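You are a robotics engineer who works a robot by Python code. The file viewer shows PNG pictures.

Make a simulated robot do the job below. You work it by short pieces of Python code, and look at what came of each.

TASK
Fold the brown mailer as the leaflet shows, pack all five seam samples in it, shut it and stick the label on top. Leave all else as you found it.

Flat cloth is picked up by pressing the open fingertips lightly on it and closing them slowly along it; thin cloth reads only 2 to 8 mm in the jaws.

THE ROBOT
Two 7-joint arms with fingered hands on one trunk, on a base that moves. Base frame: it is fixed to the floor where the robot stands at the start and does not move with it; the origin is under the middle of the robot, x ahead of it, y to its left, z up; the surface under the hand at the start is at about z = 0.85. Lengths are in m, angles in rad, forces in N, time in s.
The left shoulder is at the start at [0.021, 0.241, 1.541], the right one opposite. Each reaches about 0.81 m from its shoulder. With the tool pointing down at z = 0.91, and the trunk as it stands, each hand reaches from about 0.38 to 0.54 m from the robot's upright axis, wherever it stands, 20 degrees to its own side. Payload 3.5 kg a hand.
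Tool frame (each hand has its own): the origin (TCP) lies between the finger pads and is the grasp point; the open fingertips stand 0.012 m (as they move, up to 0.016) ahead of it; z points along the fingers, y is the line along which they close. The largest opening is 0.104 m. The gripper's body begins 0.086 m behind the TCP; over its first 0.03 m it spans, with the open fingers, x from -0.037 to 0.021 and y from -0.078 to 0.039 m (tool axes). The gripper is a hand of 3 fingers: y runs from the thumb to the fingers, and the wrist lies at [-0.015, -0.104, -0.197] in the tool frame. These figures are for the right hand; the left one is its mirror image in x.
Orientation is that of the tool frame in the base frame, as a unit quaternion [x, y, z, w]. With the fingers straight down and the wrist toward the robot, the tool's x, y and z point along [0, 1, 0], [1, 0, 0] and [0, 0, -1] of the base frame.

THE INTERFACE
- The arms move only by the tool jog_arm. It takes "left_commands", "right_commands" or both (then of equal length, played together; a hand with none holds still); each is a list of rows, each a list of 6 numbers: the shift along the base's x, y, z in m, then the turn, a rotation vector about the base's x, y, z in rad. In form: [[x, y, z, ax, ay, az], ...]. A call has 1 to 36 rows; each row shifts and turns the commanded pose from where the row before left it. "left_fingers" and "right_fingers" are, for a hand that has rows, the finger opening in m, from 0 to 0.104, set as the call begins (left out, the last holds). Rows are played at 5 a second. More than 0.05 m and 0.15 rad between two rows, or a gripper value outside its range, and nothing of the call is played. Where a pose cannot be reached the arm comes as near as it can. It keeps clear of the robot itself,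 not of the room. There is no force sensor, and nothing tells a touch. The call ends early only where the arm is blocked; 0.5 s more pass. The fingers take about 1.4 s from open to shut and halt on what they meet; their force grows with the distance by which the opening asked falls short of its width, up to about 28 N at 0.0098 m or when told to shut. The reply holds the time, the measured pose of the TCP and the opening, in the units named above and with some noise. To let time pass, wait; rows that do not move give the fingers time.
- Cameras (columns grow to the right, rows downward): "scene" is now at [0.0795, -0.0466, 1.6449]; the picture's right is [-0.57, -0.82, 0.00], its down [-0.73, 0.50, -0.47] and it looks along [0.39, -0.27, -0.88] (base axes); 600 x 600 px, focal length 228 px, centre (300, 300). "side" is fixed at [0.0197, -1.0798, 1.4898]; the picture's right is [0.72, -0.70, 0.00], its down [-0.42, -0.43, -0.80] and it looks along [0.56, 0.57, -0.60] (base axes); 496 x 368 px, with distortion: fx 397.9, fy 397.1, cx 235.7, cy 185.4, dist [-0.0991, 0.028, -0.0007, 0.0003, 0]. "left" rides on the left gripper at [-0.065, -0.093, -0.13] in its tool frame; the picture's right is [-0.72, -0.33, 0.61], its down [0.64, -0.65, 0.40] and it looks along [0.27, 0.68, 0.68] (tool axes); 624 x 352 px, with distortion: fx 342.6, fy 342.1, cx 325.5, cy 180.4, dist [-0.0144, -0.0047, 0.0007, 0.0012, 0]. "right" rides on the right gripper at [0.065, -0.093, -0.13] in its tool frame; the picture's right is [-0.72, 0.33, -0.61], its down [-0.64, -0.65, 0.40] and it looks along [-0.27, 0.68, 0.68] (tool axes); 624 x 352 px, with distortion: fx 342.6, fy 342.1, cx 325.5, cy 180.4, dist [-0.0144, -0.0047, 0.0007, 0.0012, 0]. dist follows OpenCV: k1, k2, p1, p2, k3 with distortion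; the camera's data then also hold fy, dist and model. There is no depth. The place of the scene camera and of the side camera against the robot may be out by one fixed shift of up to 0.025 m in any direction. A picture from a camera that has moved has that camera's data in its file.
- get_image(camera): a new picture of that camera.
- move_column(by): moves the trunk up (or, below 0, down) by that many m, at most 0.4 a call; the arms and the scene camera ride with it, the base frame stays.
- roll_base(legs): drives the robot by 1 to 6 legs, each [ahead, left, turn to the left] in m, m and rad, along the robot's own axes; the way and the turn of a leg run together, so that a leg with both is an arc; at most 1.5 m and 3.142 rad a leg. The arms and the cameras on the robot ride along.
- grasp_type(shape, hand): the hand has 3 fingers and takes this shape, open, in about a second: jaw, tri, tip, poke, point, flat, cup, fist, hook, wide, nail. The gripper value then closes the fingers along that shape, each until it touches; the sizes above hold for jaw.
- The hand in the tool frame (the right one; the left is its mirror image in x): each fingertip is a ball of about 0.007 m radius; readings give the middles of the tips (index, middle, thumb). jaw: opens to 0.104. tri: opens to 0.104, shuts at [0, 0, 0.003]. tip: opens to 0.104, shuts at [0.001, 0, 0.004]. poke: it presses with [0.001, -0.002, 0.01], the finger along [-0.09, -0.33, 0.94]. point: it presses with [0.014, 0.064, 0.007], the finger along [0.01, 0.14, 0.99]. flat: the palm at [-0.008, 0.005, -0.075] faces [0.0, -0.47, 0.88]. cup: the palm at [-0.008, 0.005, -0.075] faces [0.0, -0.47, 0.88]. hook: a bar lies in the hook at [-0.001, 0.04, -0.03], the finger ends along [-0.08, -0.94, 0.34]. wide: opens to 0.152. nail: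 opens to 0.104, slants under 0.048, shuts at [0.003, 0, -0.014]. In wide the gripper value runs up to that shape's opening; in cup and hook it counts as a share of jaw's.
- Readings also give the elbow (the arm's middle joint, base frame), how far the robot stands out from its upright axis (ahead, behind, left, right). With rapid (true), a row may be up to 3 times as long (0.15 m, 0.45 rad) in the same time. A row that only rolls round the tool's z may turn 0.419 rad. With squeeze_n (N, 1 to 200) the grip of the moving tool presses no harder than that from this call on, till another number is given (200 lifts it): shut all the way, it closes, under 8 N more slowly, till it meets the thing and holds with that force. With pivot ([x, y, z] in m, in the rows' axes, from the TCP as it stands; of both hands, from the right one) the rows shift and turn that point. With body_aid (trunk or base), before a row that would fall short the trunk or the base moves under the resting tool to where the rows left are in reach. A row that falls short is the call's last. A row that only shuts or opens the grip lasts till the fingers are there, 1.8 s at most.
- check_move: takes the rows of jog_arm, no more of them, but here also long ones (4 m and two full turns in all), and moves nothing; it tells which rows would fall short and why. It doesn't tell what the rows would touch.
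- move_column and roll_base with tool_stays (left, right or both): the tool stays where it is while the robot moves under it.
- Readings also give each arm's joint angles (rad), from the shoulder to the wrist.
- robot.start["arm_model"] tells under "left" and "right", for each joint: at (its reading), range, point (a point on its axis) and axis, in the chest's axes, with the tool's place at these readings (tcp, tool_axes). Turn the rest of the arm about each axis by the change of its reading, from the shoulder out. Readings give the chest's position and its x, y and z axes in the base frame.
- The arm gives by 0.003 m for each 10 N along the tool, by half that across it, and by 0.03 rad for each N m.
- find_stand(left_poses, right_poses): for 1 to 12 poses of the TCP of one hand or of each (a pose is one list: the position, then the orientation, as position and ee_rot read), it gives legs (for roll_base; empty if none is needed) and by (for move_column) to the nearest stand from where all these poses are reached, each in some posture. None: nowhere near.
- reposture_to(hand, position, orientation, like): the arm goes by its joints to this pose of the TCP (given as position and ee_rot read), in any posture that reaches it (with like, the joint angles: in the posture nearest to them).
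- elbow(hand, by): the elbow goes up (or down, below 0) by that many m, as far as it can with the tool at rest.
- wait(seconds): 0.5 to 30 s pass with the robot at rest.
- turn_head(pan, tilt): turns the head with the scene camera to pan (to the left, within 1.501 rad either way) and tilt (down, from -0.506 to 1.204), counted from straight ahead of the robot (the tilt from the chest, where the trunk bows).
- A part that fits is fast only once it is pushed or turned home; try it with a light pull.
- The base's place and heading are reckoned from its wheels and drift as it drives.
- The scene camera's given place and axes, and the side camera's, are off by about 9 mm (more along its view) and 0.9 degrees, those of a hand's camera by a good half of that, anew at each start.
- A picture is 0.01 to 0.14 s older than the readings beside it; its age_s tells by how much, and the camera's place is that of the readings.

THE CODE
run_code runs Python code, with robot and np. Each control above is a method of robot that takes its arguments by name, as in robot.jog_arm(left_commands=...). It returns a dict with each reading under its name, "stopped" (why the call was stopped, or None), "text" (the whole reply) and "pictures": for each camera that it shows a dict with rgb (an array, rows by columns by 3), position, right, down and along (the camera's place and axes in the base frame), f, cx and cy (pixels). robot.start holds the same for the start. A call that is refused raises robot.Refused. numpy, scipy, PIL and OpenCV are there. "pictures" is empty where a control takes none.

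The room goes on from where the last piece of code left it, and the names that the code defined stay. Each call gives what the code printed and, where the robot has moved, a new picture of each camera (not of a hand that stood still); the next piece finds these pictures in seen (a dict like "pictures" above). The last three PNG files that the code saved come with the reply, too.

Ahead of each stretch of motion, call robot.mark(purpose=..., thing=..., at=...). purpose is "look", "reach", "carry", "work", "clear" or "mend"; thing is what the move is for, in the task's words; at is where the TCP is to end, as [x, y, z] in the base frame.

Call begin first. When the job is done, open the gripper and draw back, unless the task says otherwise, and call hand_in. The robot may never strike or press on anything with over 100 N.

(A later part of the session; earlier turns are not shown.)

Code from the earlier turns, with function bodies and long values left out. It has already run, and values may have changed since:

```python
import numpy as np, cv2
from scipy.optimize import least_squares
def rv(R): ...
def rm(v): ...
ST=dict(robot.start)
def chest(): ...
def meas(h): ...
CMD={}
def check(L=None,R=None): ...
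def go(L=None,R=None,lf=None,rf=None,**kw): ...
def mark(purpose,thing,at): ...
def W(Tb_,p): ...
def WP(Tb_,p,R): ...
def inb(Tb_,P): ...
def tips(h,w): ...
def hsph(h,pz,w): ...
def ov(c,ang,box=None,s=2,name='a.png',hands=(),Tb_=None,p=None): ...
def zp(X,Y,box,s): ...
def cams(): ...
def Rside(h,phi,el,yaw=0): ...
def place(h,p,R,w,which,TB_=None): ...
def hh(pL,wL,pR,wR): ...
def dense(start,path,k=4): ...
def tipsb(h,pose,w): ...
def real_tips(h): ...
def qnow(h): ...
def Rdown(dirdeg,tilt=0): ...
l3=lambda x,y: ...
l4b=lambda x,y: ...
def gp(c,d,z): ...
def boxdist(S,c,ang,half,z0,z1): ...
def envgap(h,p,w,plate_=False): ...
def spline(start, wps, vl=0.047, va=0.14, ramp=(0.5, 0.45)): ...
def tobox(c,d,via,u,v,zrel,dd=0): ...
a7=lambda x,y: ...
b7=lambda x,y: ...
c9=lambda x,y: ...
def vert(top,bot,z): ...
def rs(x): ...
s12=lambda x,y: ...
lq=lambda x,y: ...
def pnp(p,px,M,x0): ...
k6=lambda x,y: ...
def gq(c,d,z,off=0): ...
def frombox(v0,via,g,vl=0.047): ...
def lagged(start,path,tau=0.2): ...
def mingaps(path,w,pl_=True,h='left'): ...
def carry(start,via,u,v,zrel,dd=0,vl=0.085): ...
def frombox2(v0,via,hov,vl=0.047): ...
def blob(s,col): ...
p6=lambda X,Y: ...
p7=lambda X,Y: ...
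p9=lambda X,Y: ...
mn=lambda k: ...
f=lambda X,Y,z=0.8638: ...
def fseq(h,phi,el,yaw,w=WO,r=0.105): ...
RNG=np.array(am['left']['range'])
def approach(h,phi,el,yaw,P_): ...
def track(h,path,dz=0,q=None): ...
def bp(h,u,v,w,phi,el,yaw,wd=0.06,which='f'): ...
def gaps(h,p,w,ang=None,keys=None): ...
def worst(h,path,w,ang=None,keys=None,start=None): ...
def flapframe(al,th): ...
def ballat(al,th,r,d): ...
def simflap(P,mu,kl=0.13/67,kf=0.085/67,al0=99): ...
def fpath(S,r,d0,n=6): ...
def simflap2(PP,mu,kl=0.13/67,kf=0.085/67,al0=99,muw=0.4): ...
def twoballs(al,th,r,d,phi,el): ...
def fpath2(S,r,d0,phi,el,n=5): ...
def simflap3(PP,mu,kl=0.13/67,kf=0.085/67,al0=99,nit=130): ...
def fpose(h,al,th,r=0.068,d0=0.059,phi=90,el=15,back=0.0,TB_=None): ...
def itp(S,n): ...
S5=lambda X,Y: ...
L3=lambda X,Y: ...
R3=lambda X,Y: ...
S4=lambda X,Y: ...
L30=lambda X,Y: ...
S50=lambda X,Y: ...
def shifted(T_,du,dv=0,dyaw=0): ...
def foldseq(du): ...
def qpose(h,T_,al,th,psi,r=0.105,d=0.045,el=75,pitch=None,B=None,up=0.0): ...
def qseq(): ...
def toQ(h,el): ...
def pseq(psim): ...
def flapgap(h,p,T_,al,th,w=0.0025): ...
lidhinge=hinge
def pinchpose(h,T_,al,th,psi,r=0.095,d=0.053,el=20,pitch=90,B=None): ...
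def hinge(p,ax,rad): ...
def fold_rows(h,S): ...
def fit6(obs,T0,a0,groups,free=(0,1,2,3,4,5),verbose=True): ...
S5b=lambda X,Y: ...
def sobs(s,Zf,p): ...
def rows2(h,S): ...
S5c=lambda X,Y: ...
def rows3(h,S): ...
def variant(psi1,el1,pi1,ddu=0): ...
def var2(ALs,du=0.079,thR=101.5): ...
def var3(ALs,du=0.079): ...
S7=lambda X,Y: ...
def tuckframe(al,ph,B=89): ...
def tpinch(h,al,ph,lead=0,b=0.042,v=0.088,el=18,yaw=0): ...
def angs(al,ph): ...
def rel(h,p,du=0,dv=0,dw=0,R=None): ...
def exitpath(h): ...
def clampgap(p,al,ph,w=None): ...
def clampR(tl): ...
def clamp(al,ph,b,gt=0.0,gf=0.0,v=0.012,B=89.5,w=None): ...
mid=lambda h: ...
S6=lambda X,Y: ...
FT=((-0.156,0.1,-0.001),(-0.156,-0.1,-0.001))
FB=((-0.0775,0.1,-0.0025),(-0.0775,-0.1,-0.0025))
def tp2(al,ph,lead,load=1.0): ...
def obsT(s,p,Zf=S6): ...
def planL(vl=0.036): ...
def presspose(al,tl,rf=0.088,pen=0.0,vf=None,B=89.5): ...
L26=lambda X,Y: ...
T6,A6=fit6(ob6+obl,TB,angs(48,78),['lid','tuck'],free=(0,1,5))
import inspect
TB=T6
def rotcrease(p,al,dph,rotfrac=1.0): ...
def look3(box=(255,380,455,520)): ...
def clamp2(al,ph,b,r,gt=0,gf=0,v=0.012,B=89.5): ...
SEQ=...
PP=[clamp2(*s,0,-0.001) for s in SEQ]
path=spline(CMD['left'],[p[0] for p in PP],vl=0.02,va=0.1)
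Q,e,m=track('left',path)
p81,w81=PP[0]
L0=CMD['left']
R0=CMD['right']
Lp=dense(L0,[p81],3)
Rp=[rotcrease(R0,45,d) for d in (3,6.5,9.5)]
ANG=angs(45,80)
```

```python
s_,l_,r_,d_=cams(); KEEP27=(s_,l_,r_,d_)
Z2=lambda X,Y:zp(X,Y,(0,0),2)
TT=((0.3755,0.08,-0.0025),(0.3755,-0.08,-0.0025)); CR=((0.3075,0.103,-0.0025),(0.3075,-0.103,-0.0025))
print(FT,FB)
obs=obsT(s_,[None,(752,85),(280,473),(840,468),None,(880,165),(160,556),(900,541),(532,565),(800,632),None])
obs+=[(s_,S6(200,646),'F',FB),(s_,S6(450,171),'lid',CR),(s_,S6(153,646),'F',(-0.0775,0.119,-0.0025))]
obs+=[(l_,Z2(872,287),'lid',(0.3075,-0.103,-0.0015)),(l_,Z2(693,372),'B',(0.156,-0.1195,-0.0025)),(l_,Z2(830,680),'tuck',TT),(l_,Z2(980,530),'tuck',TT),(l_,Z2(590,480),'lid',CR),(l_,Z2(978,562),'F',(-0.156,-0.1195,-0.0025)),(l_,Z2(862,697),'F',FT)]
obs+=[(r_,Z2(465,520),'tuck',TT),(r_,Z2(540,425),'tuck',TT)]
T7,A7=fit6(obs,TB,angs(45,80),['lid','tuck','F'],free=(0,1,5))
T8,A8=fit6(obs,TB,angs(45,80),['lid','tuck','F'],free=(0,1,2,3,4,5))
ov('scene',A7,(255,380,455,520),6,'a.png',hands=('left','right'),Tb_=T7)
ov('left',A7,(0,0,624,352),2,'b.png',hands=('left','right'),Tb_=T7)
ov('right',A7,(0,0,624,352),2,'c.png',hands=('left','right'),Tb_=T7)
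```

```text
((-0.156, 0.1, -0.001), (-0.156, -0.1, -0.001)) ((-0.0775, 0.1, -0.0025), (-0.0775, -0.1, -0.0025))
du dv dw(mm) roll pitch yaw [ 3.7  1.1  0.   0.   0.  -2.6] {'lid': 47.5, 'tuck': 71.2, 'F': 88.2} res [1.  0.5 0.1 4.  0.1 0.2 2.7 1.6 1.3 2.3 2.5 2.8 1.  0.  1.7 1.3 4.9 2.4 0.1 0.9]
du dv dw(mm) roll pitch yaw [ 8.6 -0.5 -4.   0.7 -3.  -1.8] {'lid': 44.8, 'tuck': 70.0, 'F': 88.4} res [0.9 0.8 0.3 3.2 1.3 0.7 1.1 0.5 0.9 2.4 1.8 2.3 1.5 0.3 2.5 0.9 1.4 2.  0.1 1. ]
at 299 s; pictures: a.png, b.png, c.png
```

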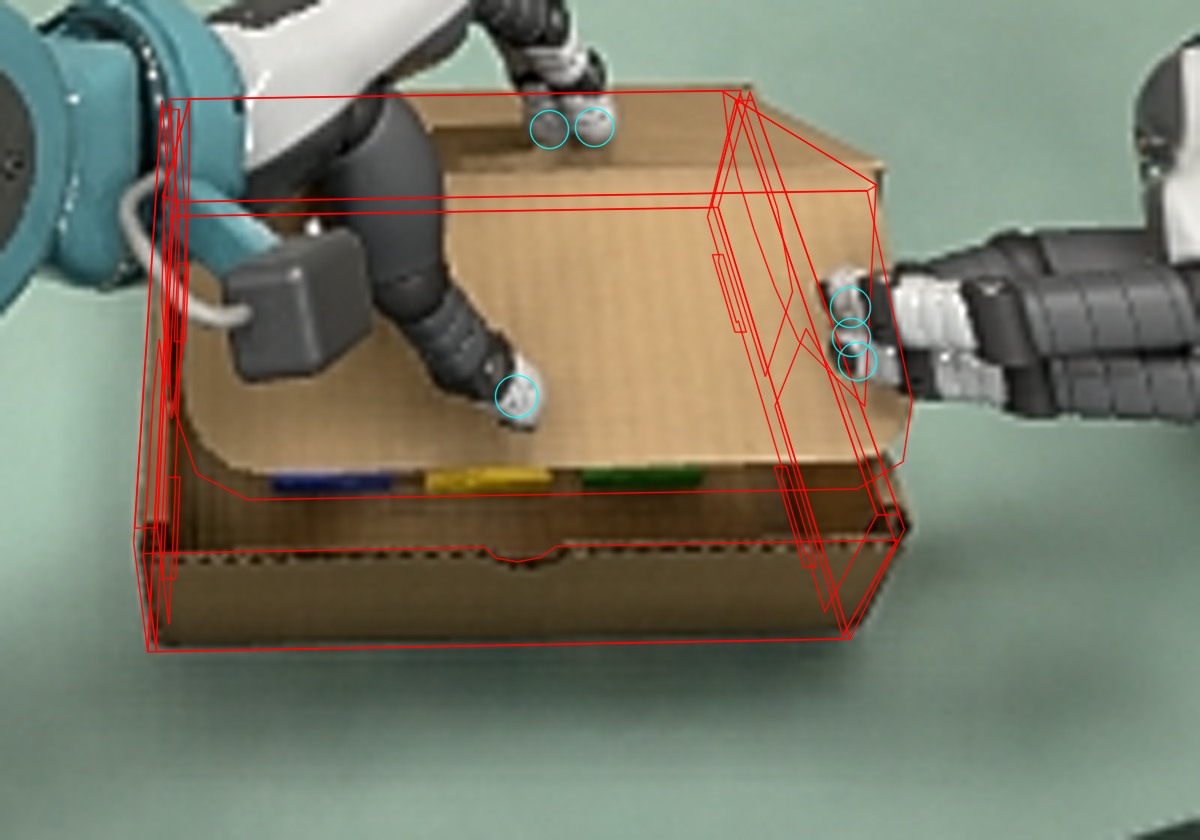

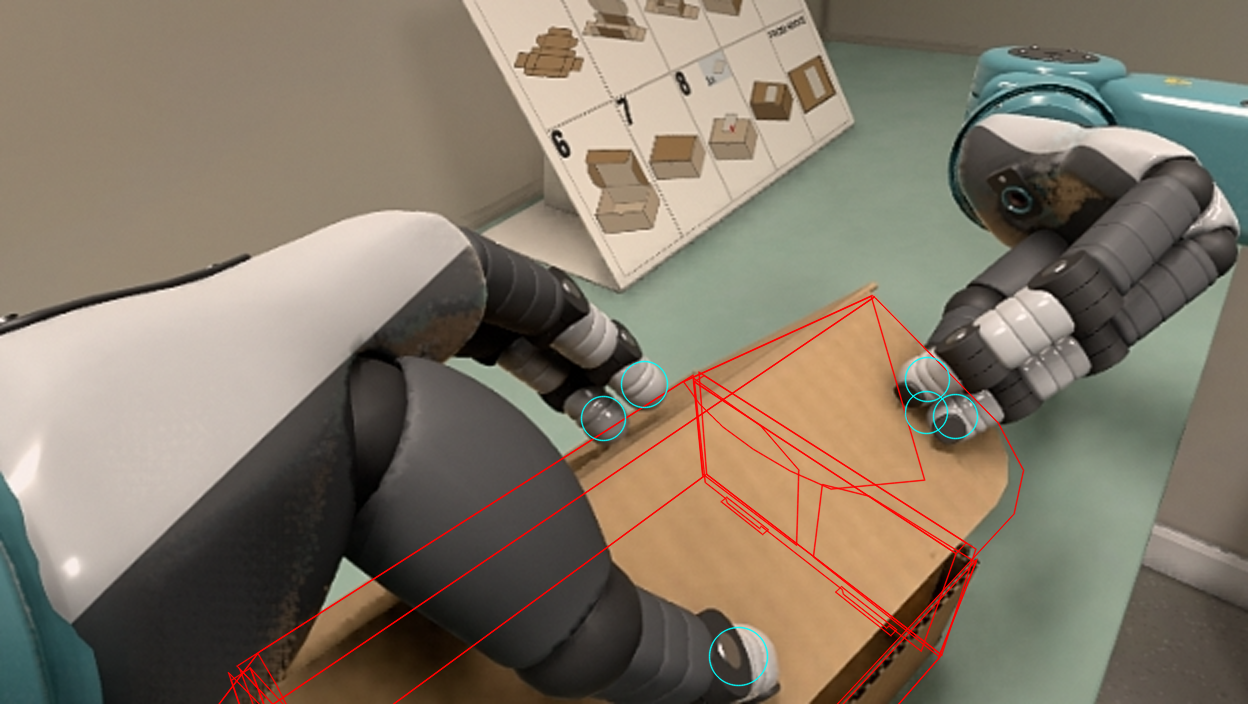

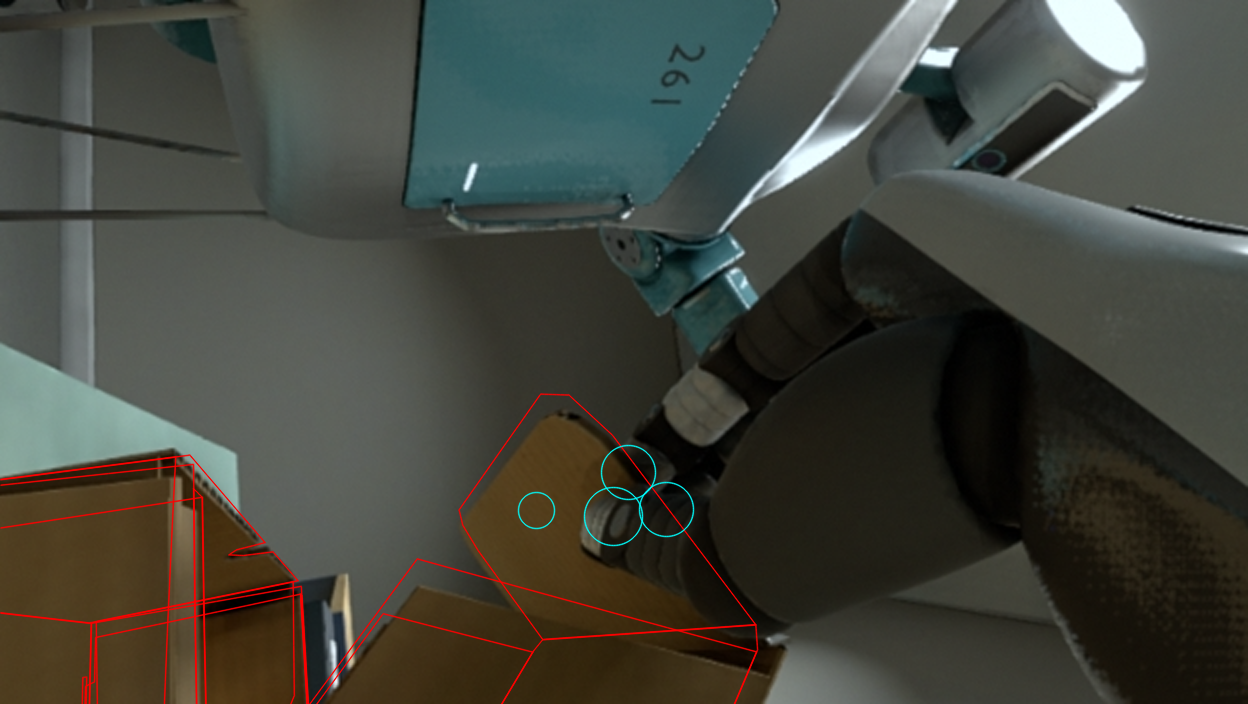

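```python
obs=obsT(s_,[None,(748,87),None,None,None,None,(160,553),(900,541),(532,565),(800,632),None])
obs+=[(s_,S6(200,645),'F',FB),(s_,S6(156,645),'F',(-0.0775,0.119,-0.0025)),(s_,S6(912,541),'F',(-0.156,-0.1195,-0.0025))]
T7,A7=fit6(obs,T6,ANG,[],free=(0,1,5))
TB=T7
RT=real_tips('right'); LT=real_tips('left'); print(RT,LT)
for al in(43,44,45):
  for ph in (69,72,75):
    o,t,n,er,nl=tuckframe(al,ph)
    print(al,ph,'R',np.array([((p-o)@t,(p-o)@n) for p in RT]).round(4).tolist(),'Lth',round((LT[2]-o)@t,4),round((LT[2]-o)@n,4),'Lf',np.array([((p-o)@nl,(p-lidhinge(89))@er) for p in LT[:2]]).round(4).tolist())
ANG=angs(44.5,72)
ov('scene',ANG,(255,380,455,520),6,'a.png',hands=('left','right'),Tb_=TB)
ov('left',ANG,(0,0,624,352),2,'b.png',hands=('left','right'),Tb_=TB)
```

```text
du dv dw(mm) roll pitch yaw [ 7.2 -1.5  0.   0.   0.  -2.5] {} res [1.7 0.4 0.1 1.9 0.3 0.2 0.6 1.4]
[[-0.0751 -0.0862  0.1659]
 [-0.0645 -0.0865  0.1739]
 [-0.0647 -0.0898  0.1585]] [[-0.0091 -0.025   0.1779]
 [-0.0025 -0.0127  0.1678]
 [-0.0829  0.0112  0.1664]]
43 69 R [[0.0461, 0.0056], [0.0331, 0.0081], [0.04, -0.0057]] Lth 0.0529 0.0094 Lf [[0.0127, 0.1321], [0.0098, 0.1204]]
43 72 R [[0.0458, 0.008], [0.0326, 0.0098], [0.0403, -0.0035]] Lth 0.0524 0.0122 Lf [[0.0127, 0.1321], [0.0098, 0.1204]]
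43 75 R [[0.0453, 0.0103], [0.0321, 0.0115], [0.0404, -0.0014]] Lth 0.0517 0.0149 Lf [[0.0127, 0.1321], [0.0098, 0.1204]]
44 69 R [[0.0487, 0.0038], [0.0357, 0.0066], [0.0424, -0.0073]] Lth 0.0555 0.0075 Lf [[0.0104, 0.1323], [0.0077, 0.1206]]
44 72 R [[0.0484, 0.0063], [0.0353, 0.0084], [0.0427, -0.0051]] Lth 0.0551 0.0104 Lf [[0.0104, 0.1323], [0.0077, 0.1206]]
44 75 R [[0.048, 0.0089], [0.0348, 0.0103], [0.0429, -0.0028]] Lth 0.0544 0.0133 Lf [[0.0104, 0.1323], [0.0077, 0.1206]]
45 69 R [[0.0512, 0.002], [0.0382, 0.005], [0.0447, -0.009]] Lth 0.0581 0.0056 Lf [[0.0081, 0.1325], [0.0056, 0.1207]]
45 72 R [[0.051, 0.0047], [0.0379, 0.007], [0.0451, -0.0067]] Lth 0.0577 0.0086 Lf [[0.0081, 0.1325], [0.0056, 0.1207]]
45 75 R [[0.0507, 0.0073], [0.0375, 0.0089], [0.0454, -0.0043]] Lth 0.0572 0.0116 Lf [[0.0081, 0.1325], [0.0056, 0.1207]]
at 299 s; pictures: a.png, b.png
```

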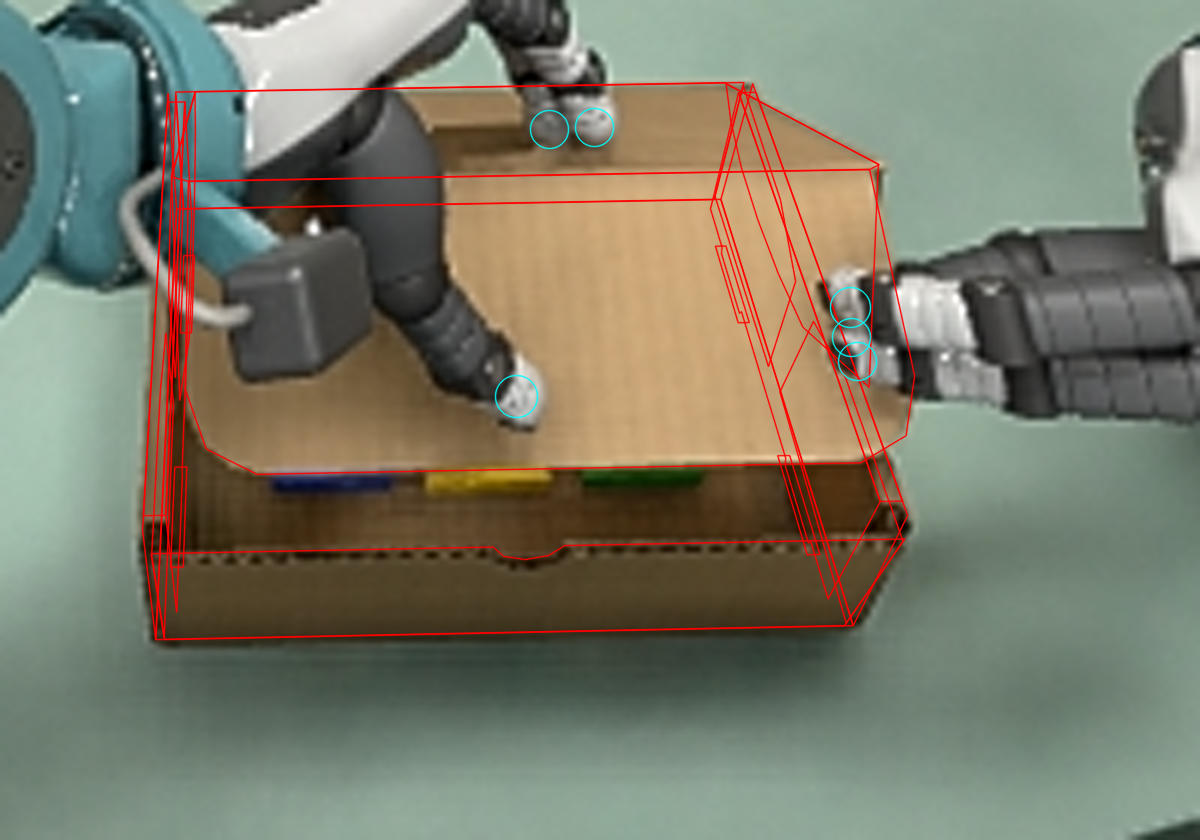

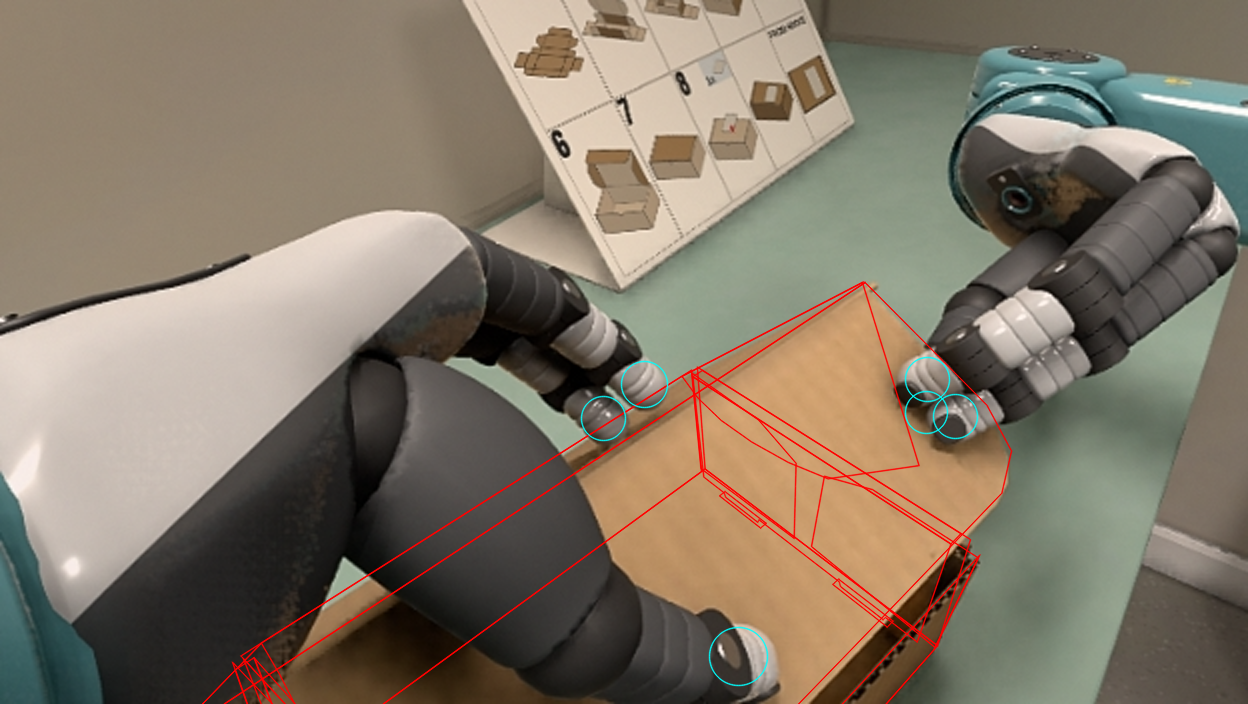

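```python
for a in[(44.2,72,0.0555,0.1206),(44.2,78,0.055,0.120),(44.2,84,0.0545,0.119),(44,95,0.054,0.117),(43,106,0.053,0.115)]:
    p,w=clamp2(*a,-0.001,-0.002,v=0.0112); print(a,round(w,4),clamp.info,((p[0]-CMD['left'][0])@TB[:3,:3]*1000).round(1),np.degrees(rv(p[1]@CMD['left'][1].T)@TB[:3,:3]).round(1))
p84,w84=clamp2(44.2,84,0.0545,0.119,-0.001,-0.002,v=0.0112)
L0=CMD['left'];R0=CMD['right']
Lp=dense(L0,[p84],3); Rp=[rotcrease(R0,44.2,d) for d in (4,8,11)]
print(check(L=Lp,R=Rp), gaps('right',Rp[-1],0.002,angs(44.2,84)))
```

```text
(44.2, 72, 0.0555, 0.1206) 0.0689 (np.float64(7.0), np.float64(0.0)) [-0.1 -1.2  1.4] [-0.   0.3 -2.5]
(44.2, 78, 0.055, 0.12) 0.0669 (np.float64(10.7), np.float64(0.0)) [ 1.  -0.8 -1.5] [ 0.1 -3.4 -2.5]
(44.2, 84, 0.0545, 0.119) 0.0649 (np.float64(14.1), np.float64(0.0)) [ 2.5 -0.4 -4.4] [ 0.1 -6.8 -2.5]
(44, 95, 0.054, 0.117) 0.061 (np.float64(20.6), np.float64(0.0)) [ 5.6  0.4 -9.8] [  0.3 -13.2  -2.5]
(43, 106, 0.053, 0.115) 0.0569 (np.float64(27.8), np.float64(0.0)) [  8.8   1.2 -15.5] [  0.4 -20.5  -2.5]
check(3 rows/1): every row is in reach
True {'F': np.float64(0.06943153323716045), 'B': np.float64(0.1334567837813578), 'lid': np.float64(0.026628875739393952), 'tuck': np.float64(-0.0012500729506542945), 'sL': np.float64(0.21128099215130244), 'tL': np.float64(0.2047202808365068), 'iL': np.float64(0.2047202808365068), 'dL': np.float64(0.18579295020737147), 'sR': np.float64(0.06221478276573301), 'tR': np.float64(0.06203471485660481), 'iR': np.float64(0.06203471485660494), 'dR': np.float64(-0.0007557755990430567), 'disp': np.float64(0.41820065967108966), 'lab': np.float64(0.4362656797393085)}
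at 299 s; pictures: scene, side
```

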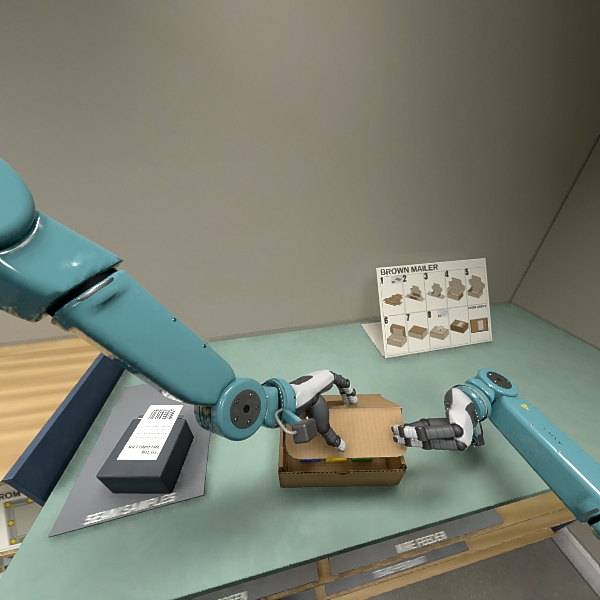

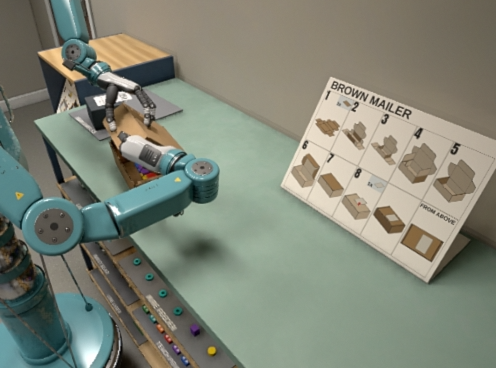

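```python
p85,w85=clamp2(44.2,85,0.0545,0.119,-0.001,-0.002,v=0.0112)
L0=CMD['left'];R0=CMD['right']
Lp=dense(L0,[p85],3); Rp=[rotcrease(R0,44.2,d) for d in (4,8,11)]
if check(L=Lp,R=Rp):
    mark('work','tuck flap of the mailer lid',p85[0])
    print(go(L=Lp,R=Rp,lf=0.061))
print(real_tips('left'),real_tips('right'),ST['right_width'],ST['left_width'])
look3()
ANG=angs(44.2,85)
ov('scene',ANG,(255,380,455,520),6,'a.png',hands=('left','right'),Tb_=TB)
```

```text
check(3 rows/1): every row is in reach
 l P [ 0.4336 -0.2893  1.0226] err mm [ 0.7 -1.   1.8] rot [0.005 0.    0.001] w 0.0441 q [ 2.12  0.08 -2.52  2.08  2.83  0.69  0.05] 
    tips [[-0.0059, 0.0284, 0.0044], [0.0115, 0.0303, 0.0029], [-0.0045, -0.0265, 0.0026]]
 r P [ 0.3879 -0.365   1.0091] err mm [ 0.2  1.  -0.1] rot [0.    0.007 0.004] w 0.0018 q [ 0.55  0.6  -0.42  1.3  -0.81  1.85  0.6 ] 
    tips [[0.0064, 0.0048, 0.0034], [-0.0104, 0.0009, 0.0009], [0.0014, -0.0097, 0.0022]]
 t 300.1 chest z 1.2671 stopped None {"left joints allow a turn about the tool's z of": [4.887, 0.0], "right joints allow a turn about the tool's z of": [5.934, -3.491]}
True
[[-0.0184 -0.0224  0.1763]
 [-0.0086 -0.0101  0.1685]
 [-0.0662  0.002   0.1643]] [[-0.0722 -0.0861  0.1525]
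 [-0.0605 -0.0859  0.1654]
 [-0.0574 -0.0894  0.1502]] 0.0018 0.0441
at 300 s; pictures: scene, right, left, side, b.png, c.png, a.png
```

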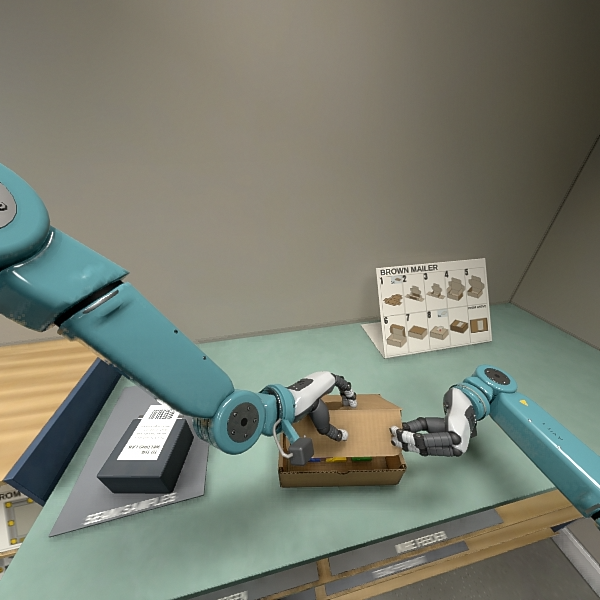

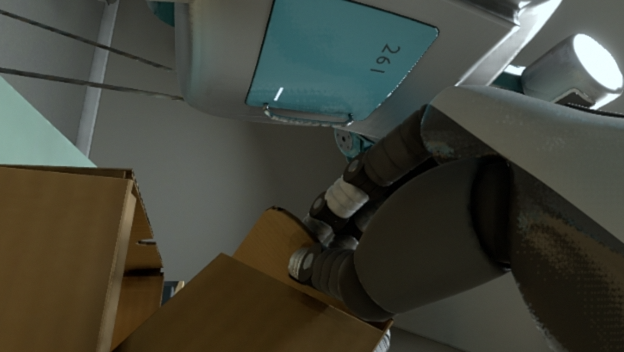

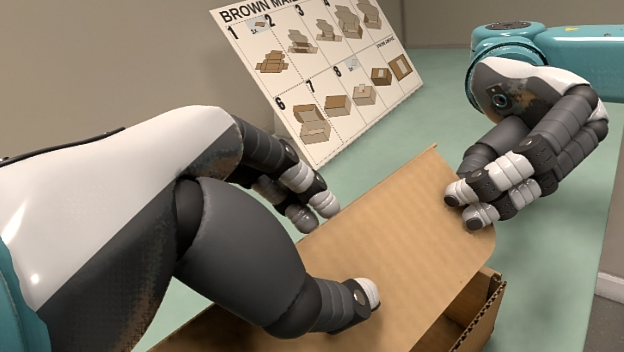

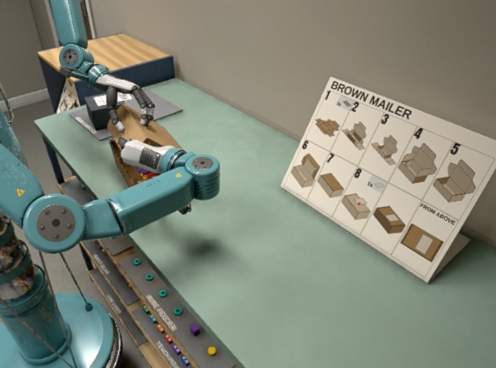

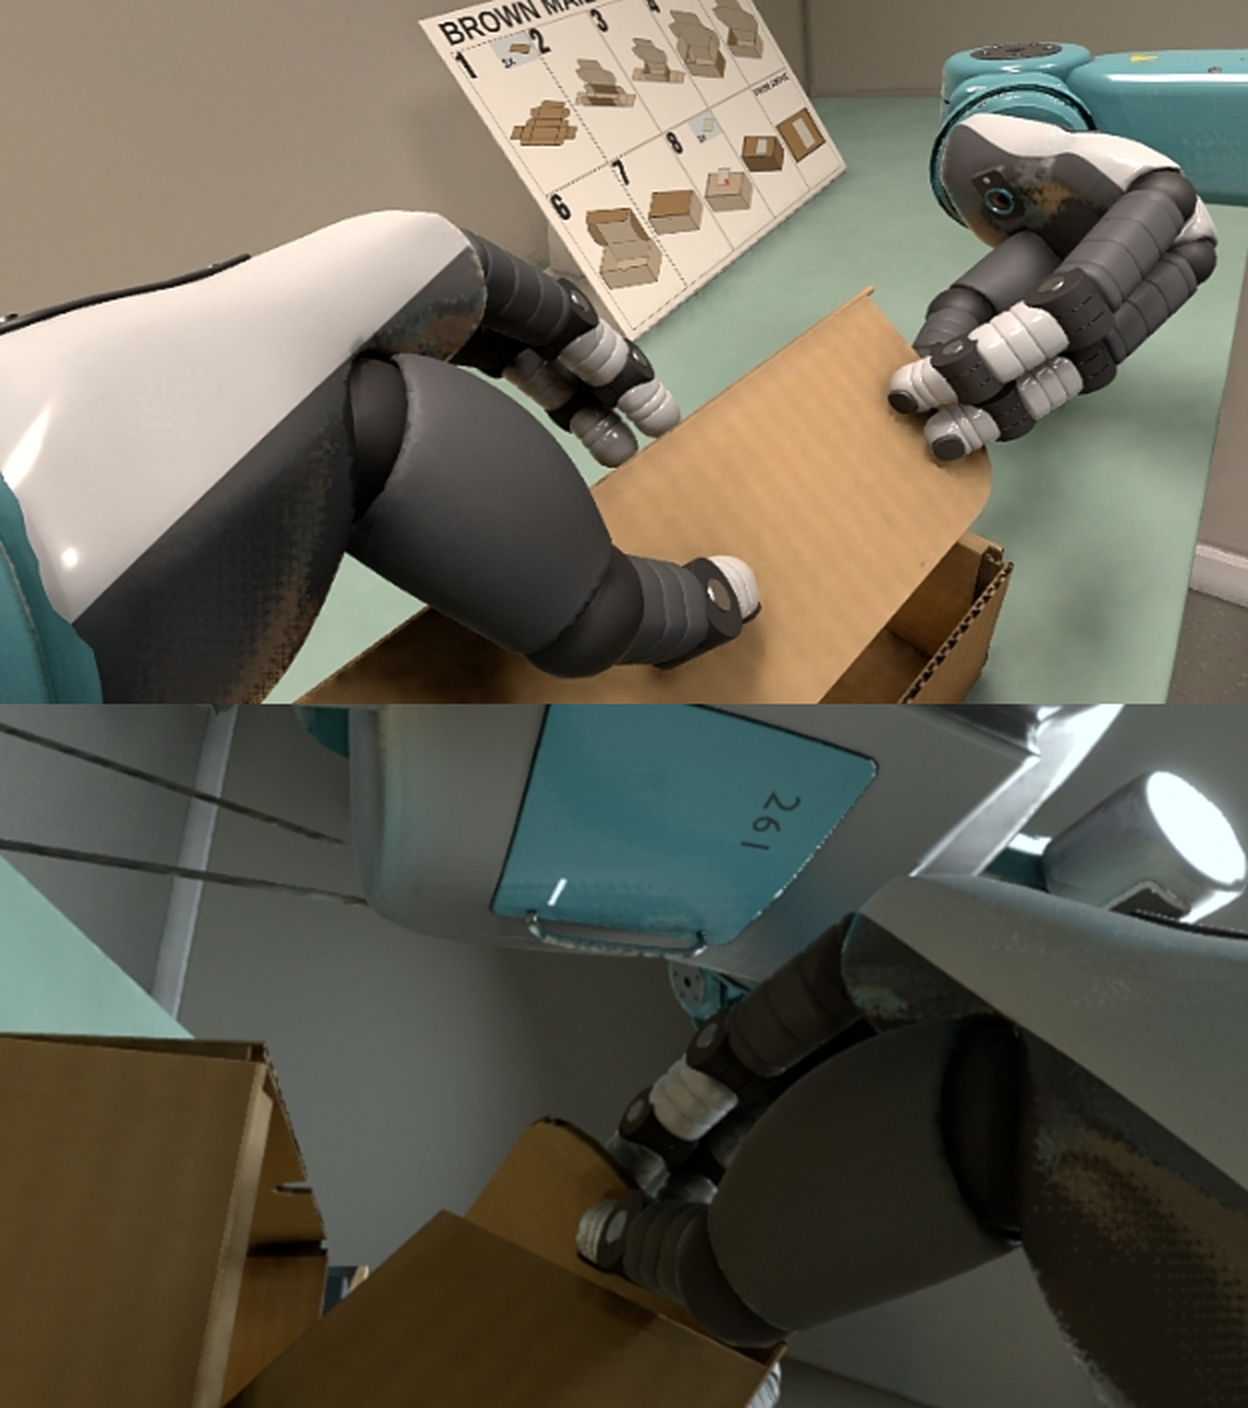

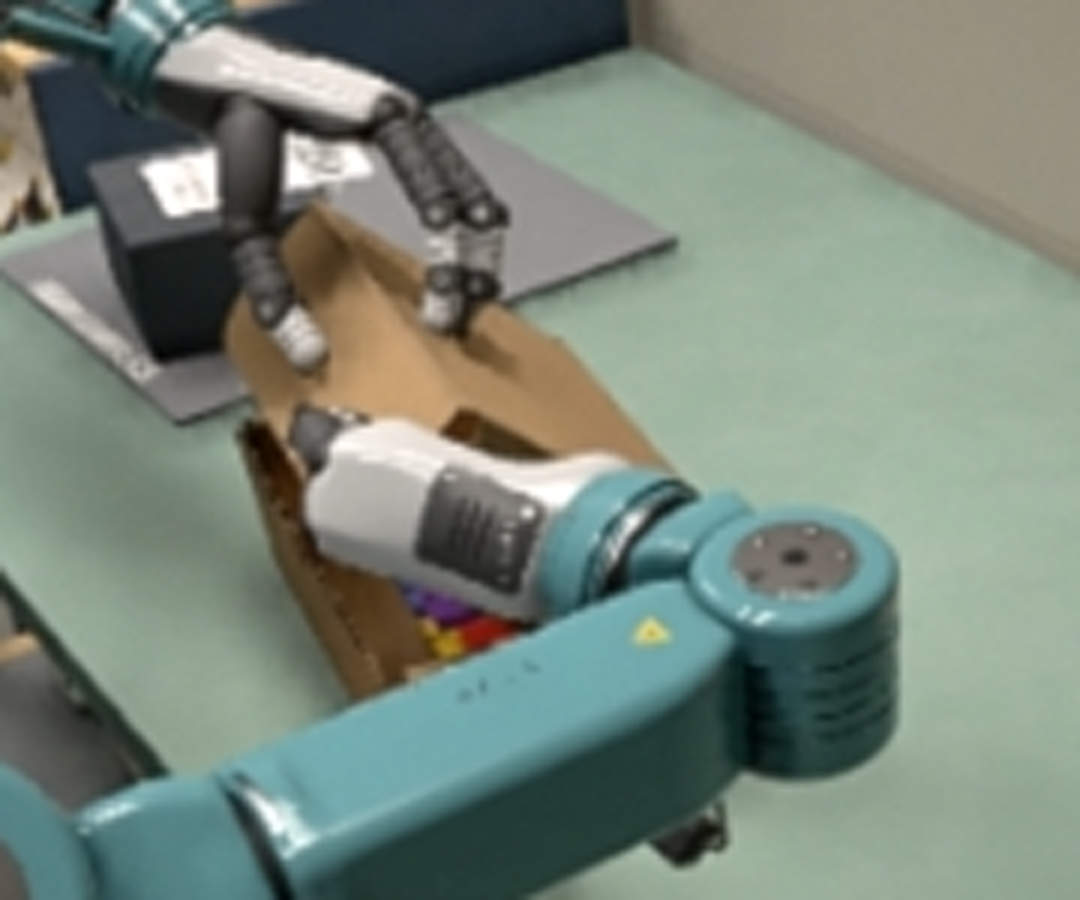

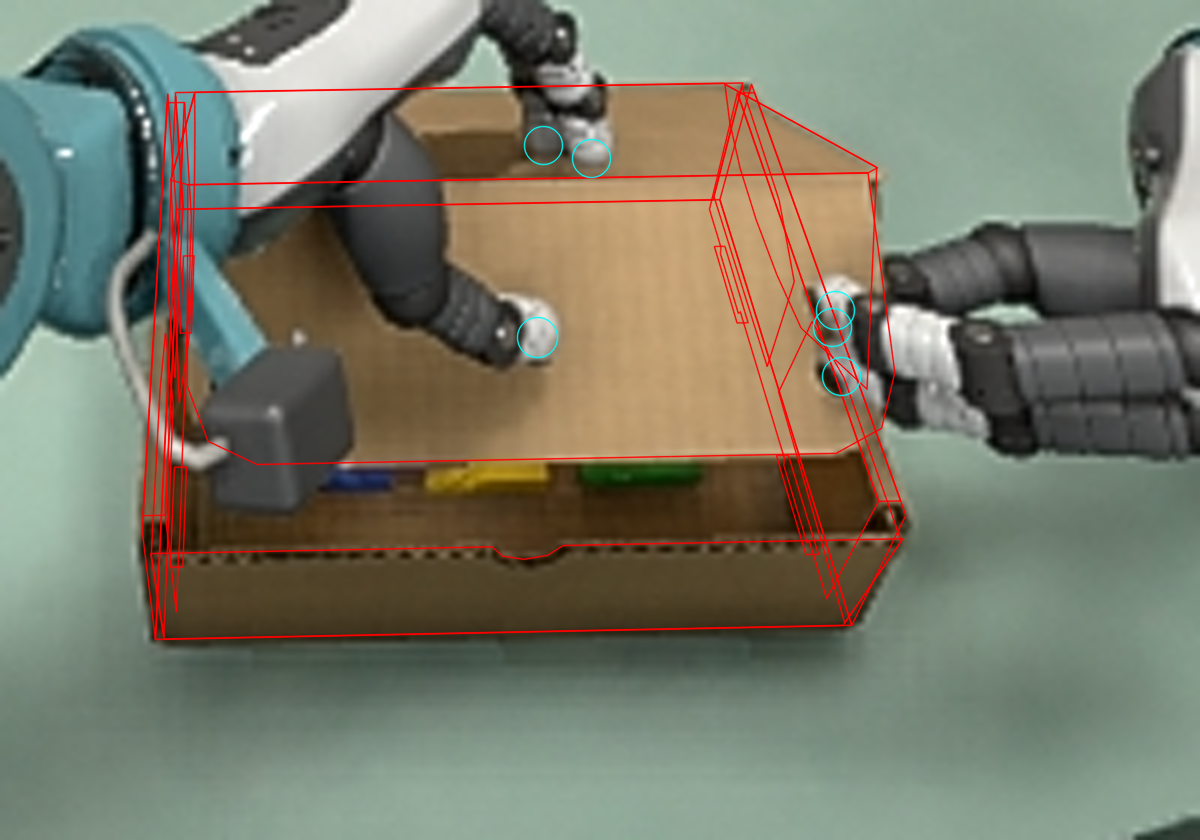

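```python
ANG=angs(44.2,86)
RT=real_tips('right'); LT=real_tips('left')
for al,ph in((44,84),(44,86),(44,88)):
    o,t,n,er,nl=tuckframe(al,ph)
    print(al,ph,'R',np.array([((p-o)@t,(p-o)@n) for p in RT]).round(4).tolist(),'Lth',round((LT[2]-o)@t,4),round((LT[2]-o)@n,4),'Lf',np.array([((p-o)@nl,(p-lidhinge(89))@er) for p in LT[:2]]).round(4).tolist())
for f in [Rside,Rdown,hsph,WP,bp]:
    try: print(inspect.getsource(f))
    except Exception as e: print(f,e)
print((TB[:3,:3].T@CMD['right'][1]).round(2)); print(RNG.round(2)); print(chest())
```

```text
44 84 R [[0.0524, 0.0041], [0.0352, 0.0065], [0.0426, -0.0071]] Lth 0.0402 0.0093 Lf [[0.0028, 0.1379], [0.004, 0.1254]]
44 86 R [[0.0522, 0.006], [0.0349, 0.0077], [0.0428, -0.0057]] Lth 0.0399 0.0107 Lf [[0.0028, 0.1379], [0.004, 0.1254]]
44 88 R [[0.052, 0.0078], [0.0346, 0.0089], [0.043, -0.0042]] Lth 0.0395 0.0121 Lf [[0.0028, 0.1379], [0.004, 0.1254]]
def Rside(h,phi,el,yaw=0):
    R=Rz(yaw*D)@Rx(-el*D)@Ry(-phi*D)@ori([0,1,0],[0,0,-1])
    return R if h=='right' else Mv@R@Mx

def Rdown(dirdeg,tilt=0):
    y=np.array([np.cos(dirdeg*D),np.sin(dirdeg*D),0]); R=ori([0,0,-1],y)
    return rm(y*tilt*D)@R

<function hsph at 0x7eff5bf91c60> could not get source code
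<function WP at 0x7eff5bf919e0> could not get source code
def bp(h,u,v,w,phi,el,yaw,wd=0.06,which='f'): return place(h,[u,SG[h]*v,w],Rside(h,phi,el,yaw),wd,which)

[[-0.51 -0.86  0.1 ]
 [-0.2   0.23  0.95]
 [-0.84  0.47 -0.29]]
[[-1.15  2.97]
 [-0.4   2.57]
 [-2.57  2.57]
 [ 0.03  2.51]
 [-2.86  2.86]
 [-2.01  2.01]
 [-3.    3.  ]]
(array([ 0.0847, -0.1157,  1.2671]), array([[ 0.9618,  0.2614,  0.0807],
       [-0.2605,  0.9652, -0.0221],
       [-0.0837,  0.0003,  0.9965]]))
at 300 s; pictures: none, as the robot has not moved
```

```python
ANG=angs(43.3,84)
WR=0.008
def backstop(Rb,wd=WR,vt=-0.008,wt=0.058,gap=0.0):
    p=place('right',[0.09,vt,wt],Rb,wd,'f')
    S=hsph('right',p,wd); Sb=np.array([inb(TB,s[:3]) for s in S]); m=(Sb[:,2]<0.082)&(Sb[:,1]>-0.125)
    i=np.argmin(np.where(m,Sb[:,0]-S[:,3],9)); du=0.0805+gap-(Sb[i,0]-S[i,3])
    return (p[0]+TB[:3,0]*du,p[1]),Sb[i]+[du,0,0]
R0=CMD['right']; q0=qnow('right'); out=[]
w1=rel('right',R0,-0.001,0.03,0.001); w2=rel('right',R0,0.0,0.07,0.001)
for phi in (220,240,260,280,300):
  for el in (20,30,40,50,60):
    for yaw in (0,15,30,45):
        Rb=Rside('right',phi,el,yaw); p,c=backstop(Rb)
        S=hsph('right',p,WR); zmin=(S[:,2]-S[:,3]).min()-0.85
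        g=gaps('right',p,WR,keys=('lid','sR','dR'))
        mid=(W(TB,[0.10,-0.16,0.12]),rm(0.7*rv(p[1]@R0[1].T))@R0[1])
        path=dense(R0,[w2,mid,p],4); Q,e,m=track('right',path)
        if e<0.002 and zmin>0.015: out.append((np.abs(np.diff(np.vstack([q0,Q]),axis=0)).sum(),phi,el,yaw,round(np.degrees(np.linalg.norm(rv(p[1]@R0[1].T)))),c.round(3).tolist(),round(zmin,3),round(g['lid'],3),round(g['sR'],3),m.min().round(2),Q[-1].round(2).tolist(),round(hh(meas('left'),0.044,p,WR),3)))
for o in sorted(out)[:25]: print(round(o[0],2),o[1:])
```

```text
at 300 s; pictures: none, as the robot has not moved
```

```python
print(q0, inb(TB,R0[0]), inb(TB,w2[0]))
Q,e,m=track('right',dense(R0,[w2],4)); print(Q.round(2),e,m.round(2))
for phi,el,yaw in[(240,30,0),(270,40,15),(300,40,30),(200,40,0),(180,40,0)]:
    Rb=Rside('right',phi,el,yaw); p,c=backstop(Rb)
    S=hsph('right',p,WR); zmin=(S[:,2]-S[:,3]).min()-0.85
    mid=(W(TB,[0.10,-0.16,0.12]),rm(0.7*rv(p[1]@R0[1].T))@R0[1])
    path=dense(R0,[w2,mid,p],4); Q,e,m=track('right',path)
    print(phi,el,yaw,Rb.round(2).tolist(),round(np.degrees(np.linalg.norm(rv(p[1]@R0[1].T)))),c.round(3),round(zmin,3),round(e,4),Q[-1].round(2))
```

```text
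[ 0.553  0.6   -0.422  1.304 -0.812  1.852  0.604] [-0.06509125 -0.09004728  0.15667831] [-0.06509125 -0.16004728  0.15767831]
[[ 0.62  0.7  -0.58  1.27 -0.69  1.83  0.51]
 [ 0.66  0.77 -0.68  1.23 -0.62  1.84  0.45]
 [ 0.71  0.81 -0.75  1.19 -0.57  1.86  0.4 ]
 [ 0.75  0.84 -0.82  1.14 -0.53  1.9   0.35]] 3.633589875521239e-05 [1.77 1.11 1.75 1.11 2.17 0.11 2.49]
240 30 0 [[-0.5, -0.87, 0.0], [-0.43, 0.25, 0.87], [-0.75, 0.43, -0.5]] 14 [ 0.09  -0.039  0.075] 0.007 0.0848 [ 1.17  0.24 -1.15  0.34 -0.75  1.83  0.26]
270 40 15 [[0.17, -0.97, -0.2], [-0.62, -0.26, 0.74], [-0.77, 0.0, -0.64]] 49 [ 0.089 -0.028  0.081] 0.047 0.0818 [ 1.35  0.13 -1.46  0.36 -0.99  1.89 -0.23]
300 40 30 [[0.71, -0.59, -0.38], [-0.23, -0.71, 0.66], [-0.66, -0.38, -0.64]] 85 [ 0.09  -0.05   0.075] 0.048 0.0653 [ 1.44 -0.03 -1.76  0.25 -1.09  1.87 -0.95]
200 40 0 [[-0.94, -0.34, 0.0], [-0.22, 0.6, 0.77], [-0.26, 0.72, -0.64]] 45 [ 0.089 -0.018  0.08 ] 0.031 0.0471 [ 1.09  0.24 -1.08  0.32 -0.63  1.63  0.86]
180 40 0 [[-1.0, 0.0, 0.0], [0.0, 0.64, 0.77], [0.0, 0.77, -0.64]] 62 [ 0.098 -0.092  0.073] 0.035 0.0399 [ 1.09  0.15 -0.98  0.09 -0.64  1.59  1.05]
at 300 s; pictures: none, as the robot has not moved
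```

```python
out=[]
for phi in (120,140,160,180,200,220):
  for el in (40,50,60,70,80):
    for yaw in (-45,-30,-15,0,15):
        Rb=Rside('right',phi,el,yaw); p,c=backstop(Rb,vt=0.0)
        S=hsph('right',p,WR); zmin=(S[:,2]-S[:,3]).min()-0.85
        g=gaps('right',p,WR,keys=('lid','sR','dR'))
        if c[1]<-0.035 or zmin<0.015: continue
        mid=(W(TB,[0.10,-0.14,0.13]),rm(0.8*rv(p[1]@R0[1].T))@R0[1])
        path=dense(R0,[w2,mid,p],4); Q,e,m=track('right',path)
        if e<0.01: out.append((np.abs(np.diff(np.vstack([q0,Q]),axis=0)).sum(),phi,el,yaw,round(np.degrees(np.linalg.norm(rv(p[1]@R0[1].T)))),c.round(3).tolist(),round(zmin,3),round(g['lid'],3),round(e,4),m.min().round(2),Q[-1].round(2).tolist(),round(hh(meas('left'),0.044,p,WR),3)))
for o in sorted(out)[:30]: print(round(o[0],2),*o[1:])
```

```text
4.99 220 50 -30 52 [0.089, -0.001, 0.082] 0.041 0.002 0.0001 0.11 [0.96, 0.4, -0.96, 0.82, -0.9, 1.13, 1.01] 0.071
5.42 220 60 -30 59 [0.089, 0.003, 0.079] 0.044 0.0 0.0001 0.11 [1.02, 0.42, -1.04, 0.92, -1.05, 1.09, 1.26] 0.064
5.64 200 60 -15 64 [0.089, 0.002, 0.082] 0.042 0.002 0.0001 0.11 [1.03, 0.37, -1.01, 0.77, -0.98, 1.18, 1.31] 0.07
5.69 220 60 -15 51 [0.089, -0.002, 0.079] 0.044 0.0 0.0068 0.1 [1.24, 0.08, -1.02, 0.13, -1.07, 1.54, 0.82] 0.074
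5.77 220 70 -30 67 [0.089, 0.006, 0.08] 0.047 0.001 0.0001 0.11 [1.1, 0.4, -1.12, 0.92, -1.17, 1.12, 1.46] 0.063
5.88 200 70 -15 71 [0.089, 0.006, 0.082] 0.046 0.002 0.0001 0.11 [1.1, 0.39, -1.1, 0.87, -1.11, 1.14, 1.52] 0.067
6.09 180 70 0 76 [0.089, 0.006, 0.078] 0.045 0.002 0.0001 0.11 [1.1, 0.38, -1.11, 0.83, -1.09, 1.16, 1.63] 0.07
6.12 220 80 -30 76 [0.089, 0.01, 0.08] 0.05 0.002 0.0001 0.11 [1.19, 0.34, -1.19, 0.87, -1.27, 1.19, 1.62] 0.065
6.19 200 80 -15 79 [0.089, 0.01, 0.081] 0.05 0.002 0.0001 0.11 [1.17, 0.36, -1.18, 0.89, -1.25, 1.16, 1.71] 0.067
6.29 180 80 0 83 [0.089, 0.011, 0.082] 0.049 0.002 0.0001 0.11 [1.16, 0.38, -1.19, 0.92, -1.25, 1.13, 1.82] 0.068
6.3 160 70 15 83 [0.088, 0.001, 0.059] 0.046 0.002 0.0001 0.11 [1.11, 0.36, -1.12, 0.8, -1.09, 1.17, 1.75] 0.076
6.34 180 60 0 71 [0.089, 0.003, 0.079] 0.042 0.002 0.0001 0.11 [1.05, 0.32, -1.0, 0.65, -0.96, 1.26, 1.42] 0.075
6.43 160 80 15 87 [0.089, 0.01, 0.077] 0.05 0.002 0.0001 0.11 [1.16, 0.4, -1.2, 0.96, -1.26, 1.1, 1.94] 0.068
6.49 220 70 -15 60 [0.089, 0.002, 0.08] 0.047 0.001 0.0021 0.11 [1.28, 0.07, -1.07, 0.19, -1.18, 1.5, 0.98] 0.07
6.56 220 80 -45 84 [0.089, 0.013, 0.08] 0.05 -0.001 0.0001 0.11 [1.12, 0.48, -1.2, 1.19, -1.42, 0.94, 2.02] 0.056
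6.58 220 80 -15 69 [0.089, 0.005, 0.08] 0.05 0.002 0.0027 0.11 [1.33, 0.0, -1.13, 0.15, -1.28, 1.5, 1.1] 0.069
6.6 200 80 0 72 [0.089, 0.007, 0.081] 0.05 0.002 0.0018 0.11 [1.31, 0.03, -1.12, 0.2, -1.26, 1.49, 1.21] 0.071
6.7 200 70 0 64 [0.089, 0.002, 0.082] 0.046 0.002 0.009 0.05 [1.28, 0.04, -1.06, 0.1, -1.15, 1.54, 1.05] 0.073
6.74 180 80 15 76 [0.089, 0.008, 0.082] 0.049 0.002 0.0006 0.11 [1.31, 0.04, -1.12, 0.2, -1.24, 1.48, 1.3] 0.073
7.15 160 60 15 80 [0.088, 0.0, 0.059] 0.043 0.002 0.0044 0.08 [1.1, 0.26, -0.99, 0.51, -1.0, 1.33, 1.55] 0.083
7.46 160 50 -45 111 [0.094, -0.033, 0.077] 0.04 -0.039 0.0001 0.11 [0.7, 0.53, -1.01, 1.44, -0.12, -0.19, 1.18] 0.029
7.73 140 40 -45 125 [0.096, -0.026, 0.078] 0.041 -0.026 0.0001 0.11 [0.4, 0.22, -0.52, 1.4, -0.03, -0.18, 0.9] 0.019
7.88 180 80 -30 101 [0.09, -0.034, 0.078] 0.049 -0.014 0.0001 0.11 [1.06, 0.54, -1.2, 1.36, -1.72, 0.73, 2.66] 0.027
8.03 120 70 15 115 [0.09, -0.032, 0.078] 0.05 0.001 0.0001 0.11 [1.13, 0.56, -1.33, 1.27, -1.46, 0.63, 2.85] 0.027
8.11 140 50 -30 119 [0.092, -0.032, 0.076] 0.043 -0.032 0.0001 0.11 [0.85, 0.61, -1.23, 1.44, -0.08, -0.18, 1.53] 0.01
8.16 160 80 -15 105 [0.09, -0.033, 0.079] 0.05 -0.009 0.0001 0.11 [1.06, 0.54, -1.19, 1.35, -1.76, 0.74, 2.78] 0.02
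8.25 120 40 -30 135 [0.094, -0.028, 0.082] 0.046 -0.035 0.0001 0.11 [0.54, 0.41, -0.76, 1.45, 0.12, -0.29, 1.26] -0.011
8.5 140 50 -45 129 [0.092, -0.017, 0.076] 0.043 -0.035 0.0001 0.11 [0.46, 0.31, -0.63, 1.54, -0.01, -0.47, 0.95] 0.0
8.63 140 80 0 111 [0.09, -0.031, 0.08] 0.051 -0.001 0.0001 0.09 [1.04, 0.52, -1.14, 1.35, -1.83, 0.79, 2.91] 0.013
8.83 120 40 -45 143 [0.094, -0.011, 0.082] 0.046 -0.027 0.0001 0.11 [0.29, -0.05, -0.25, 1.5, -0.1, -0.43, 0.86] 0.001
at 300 s; pictures: none, as the robot has not moved
```

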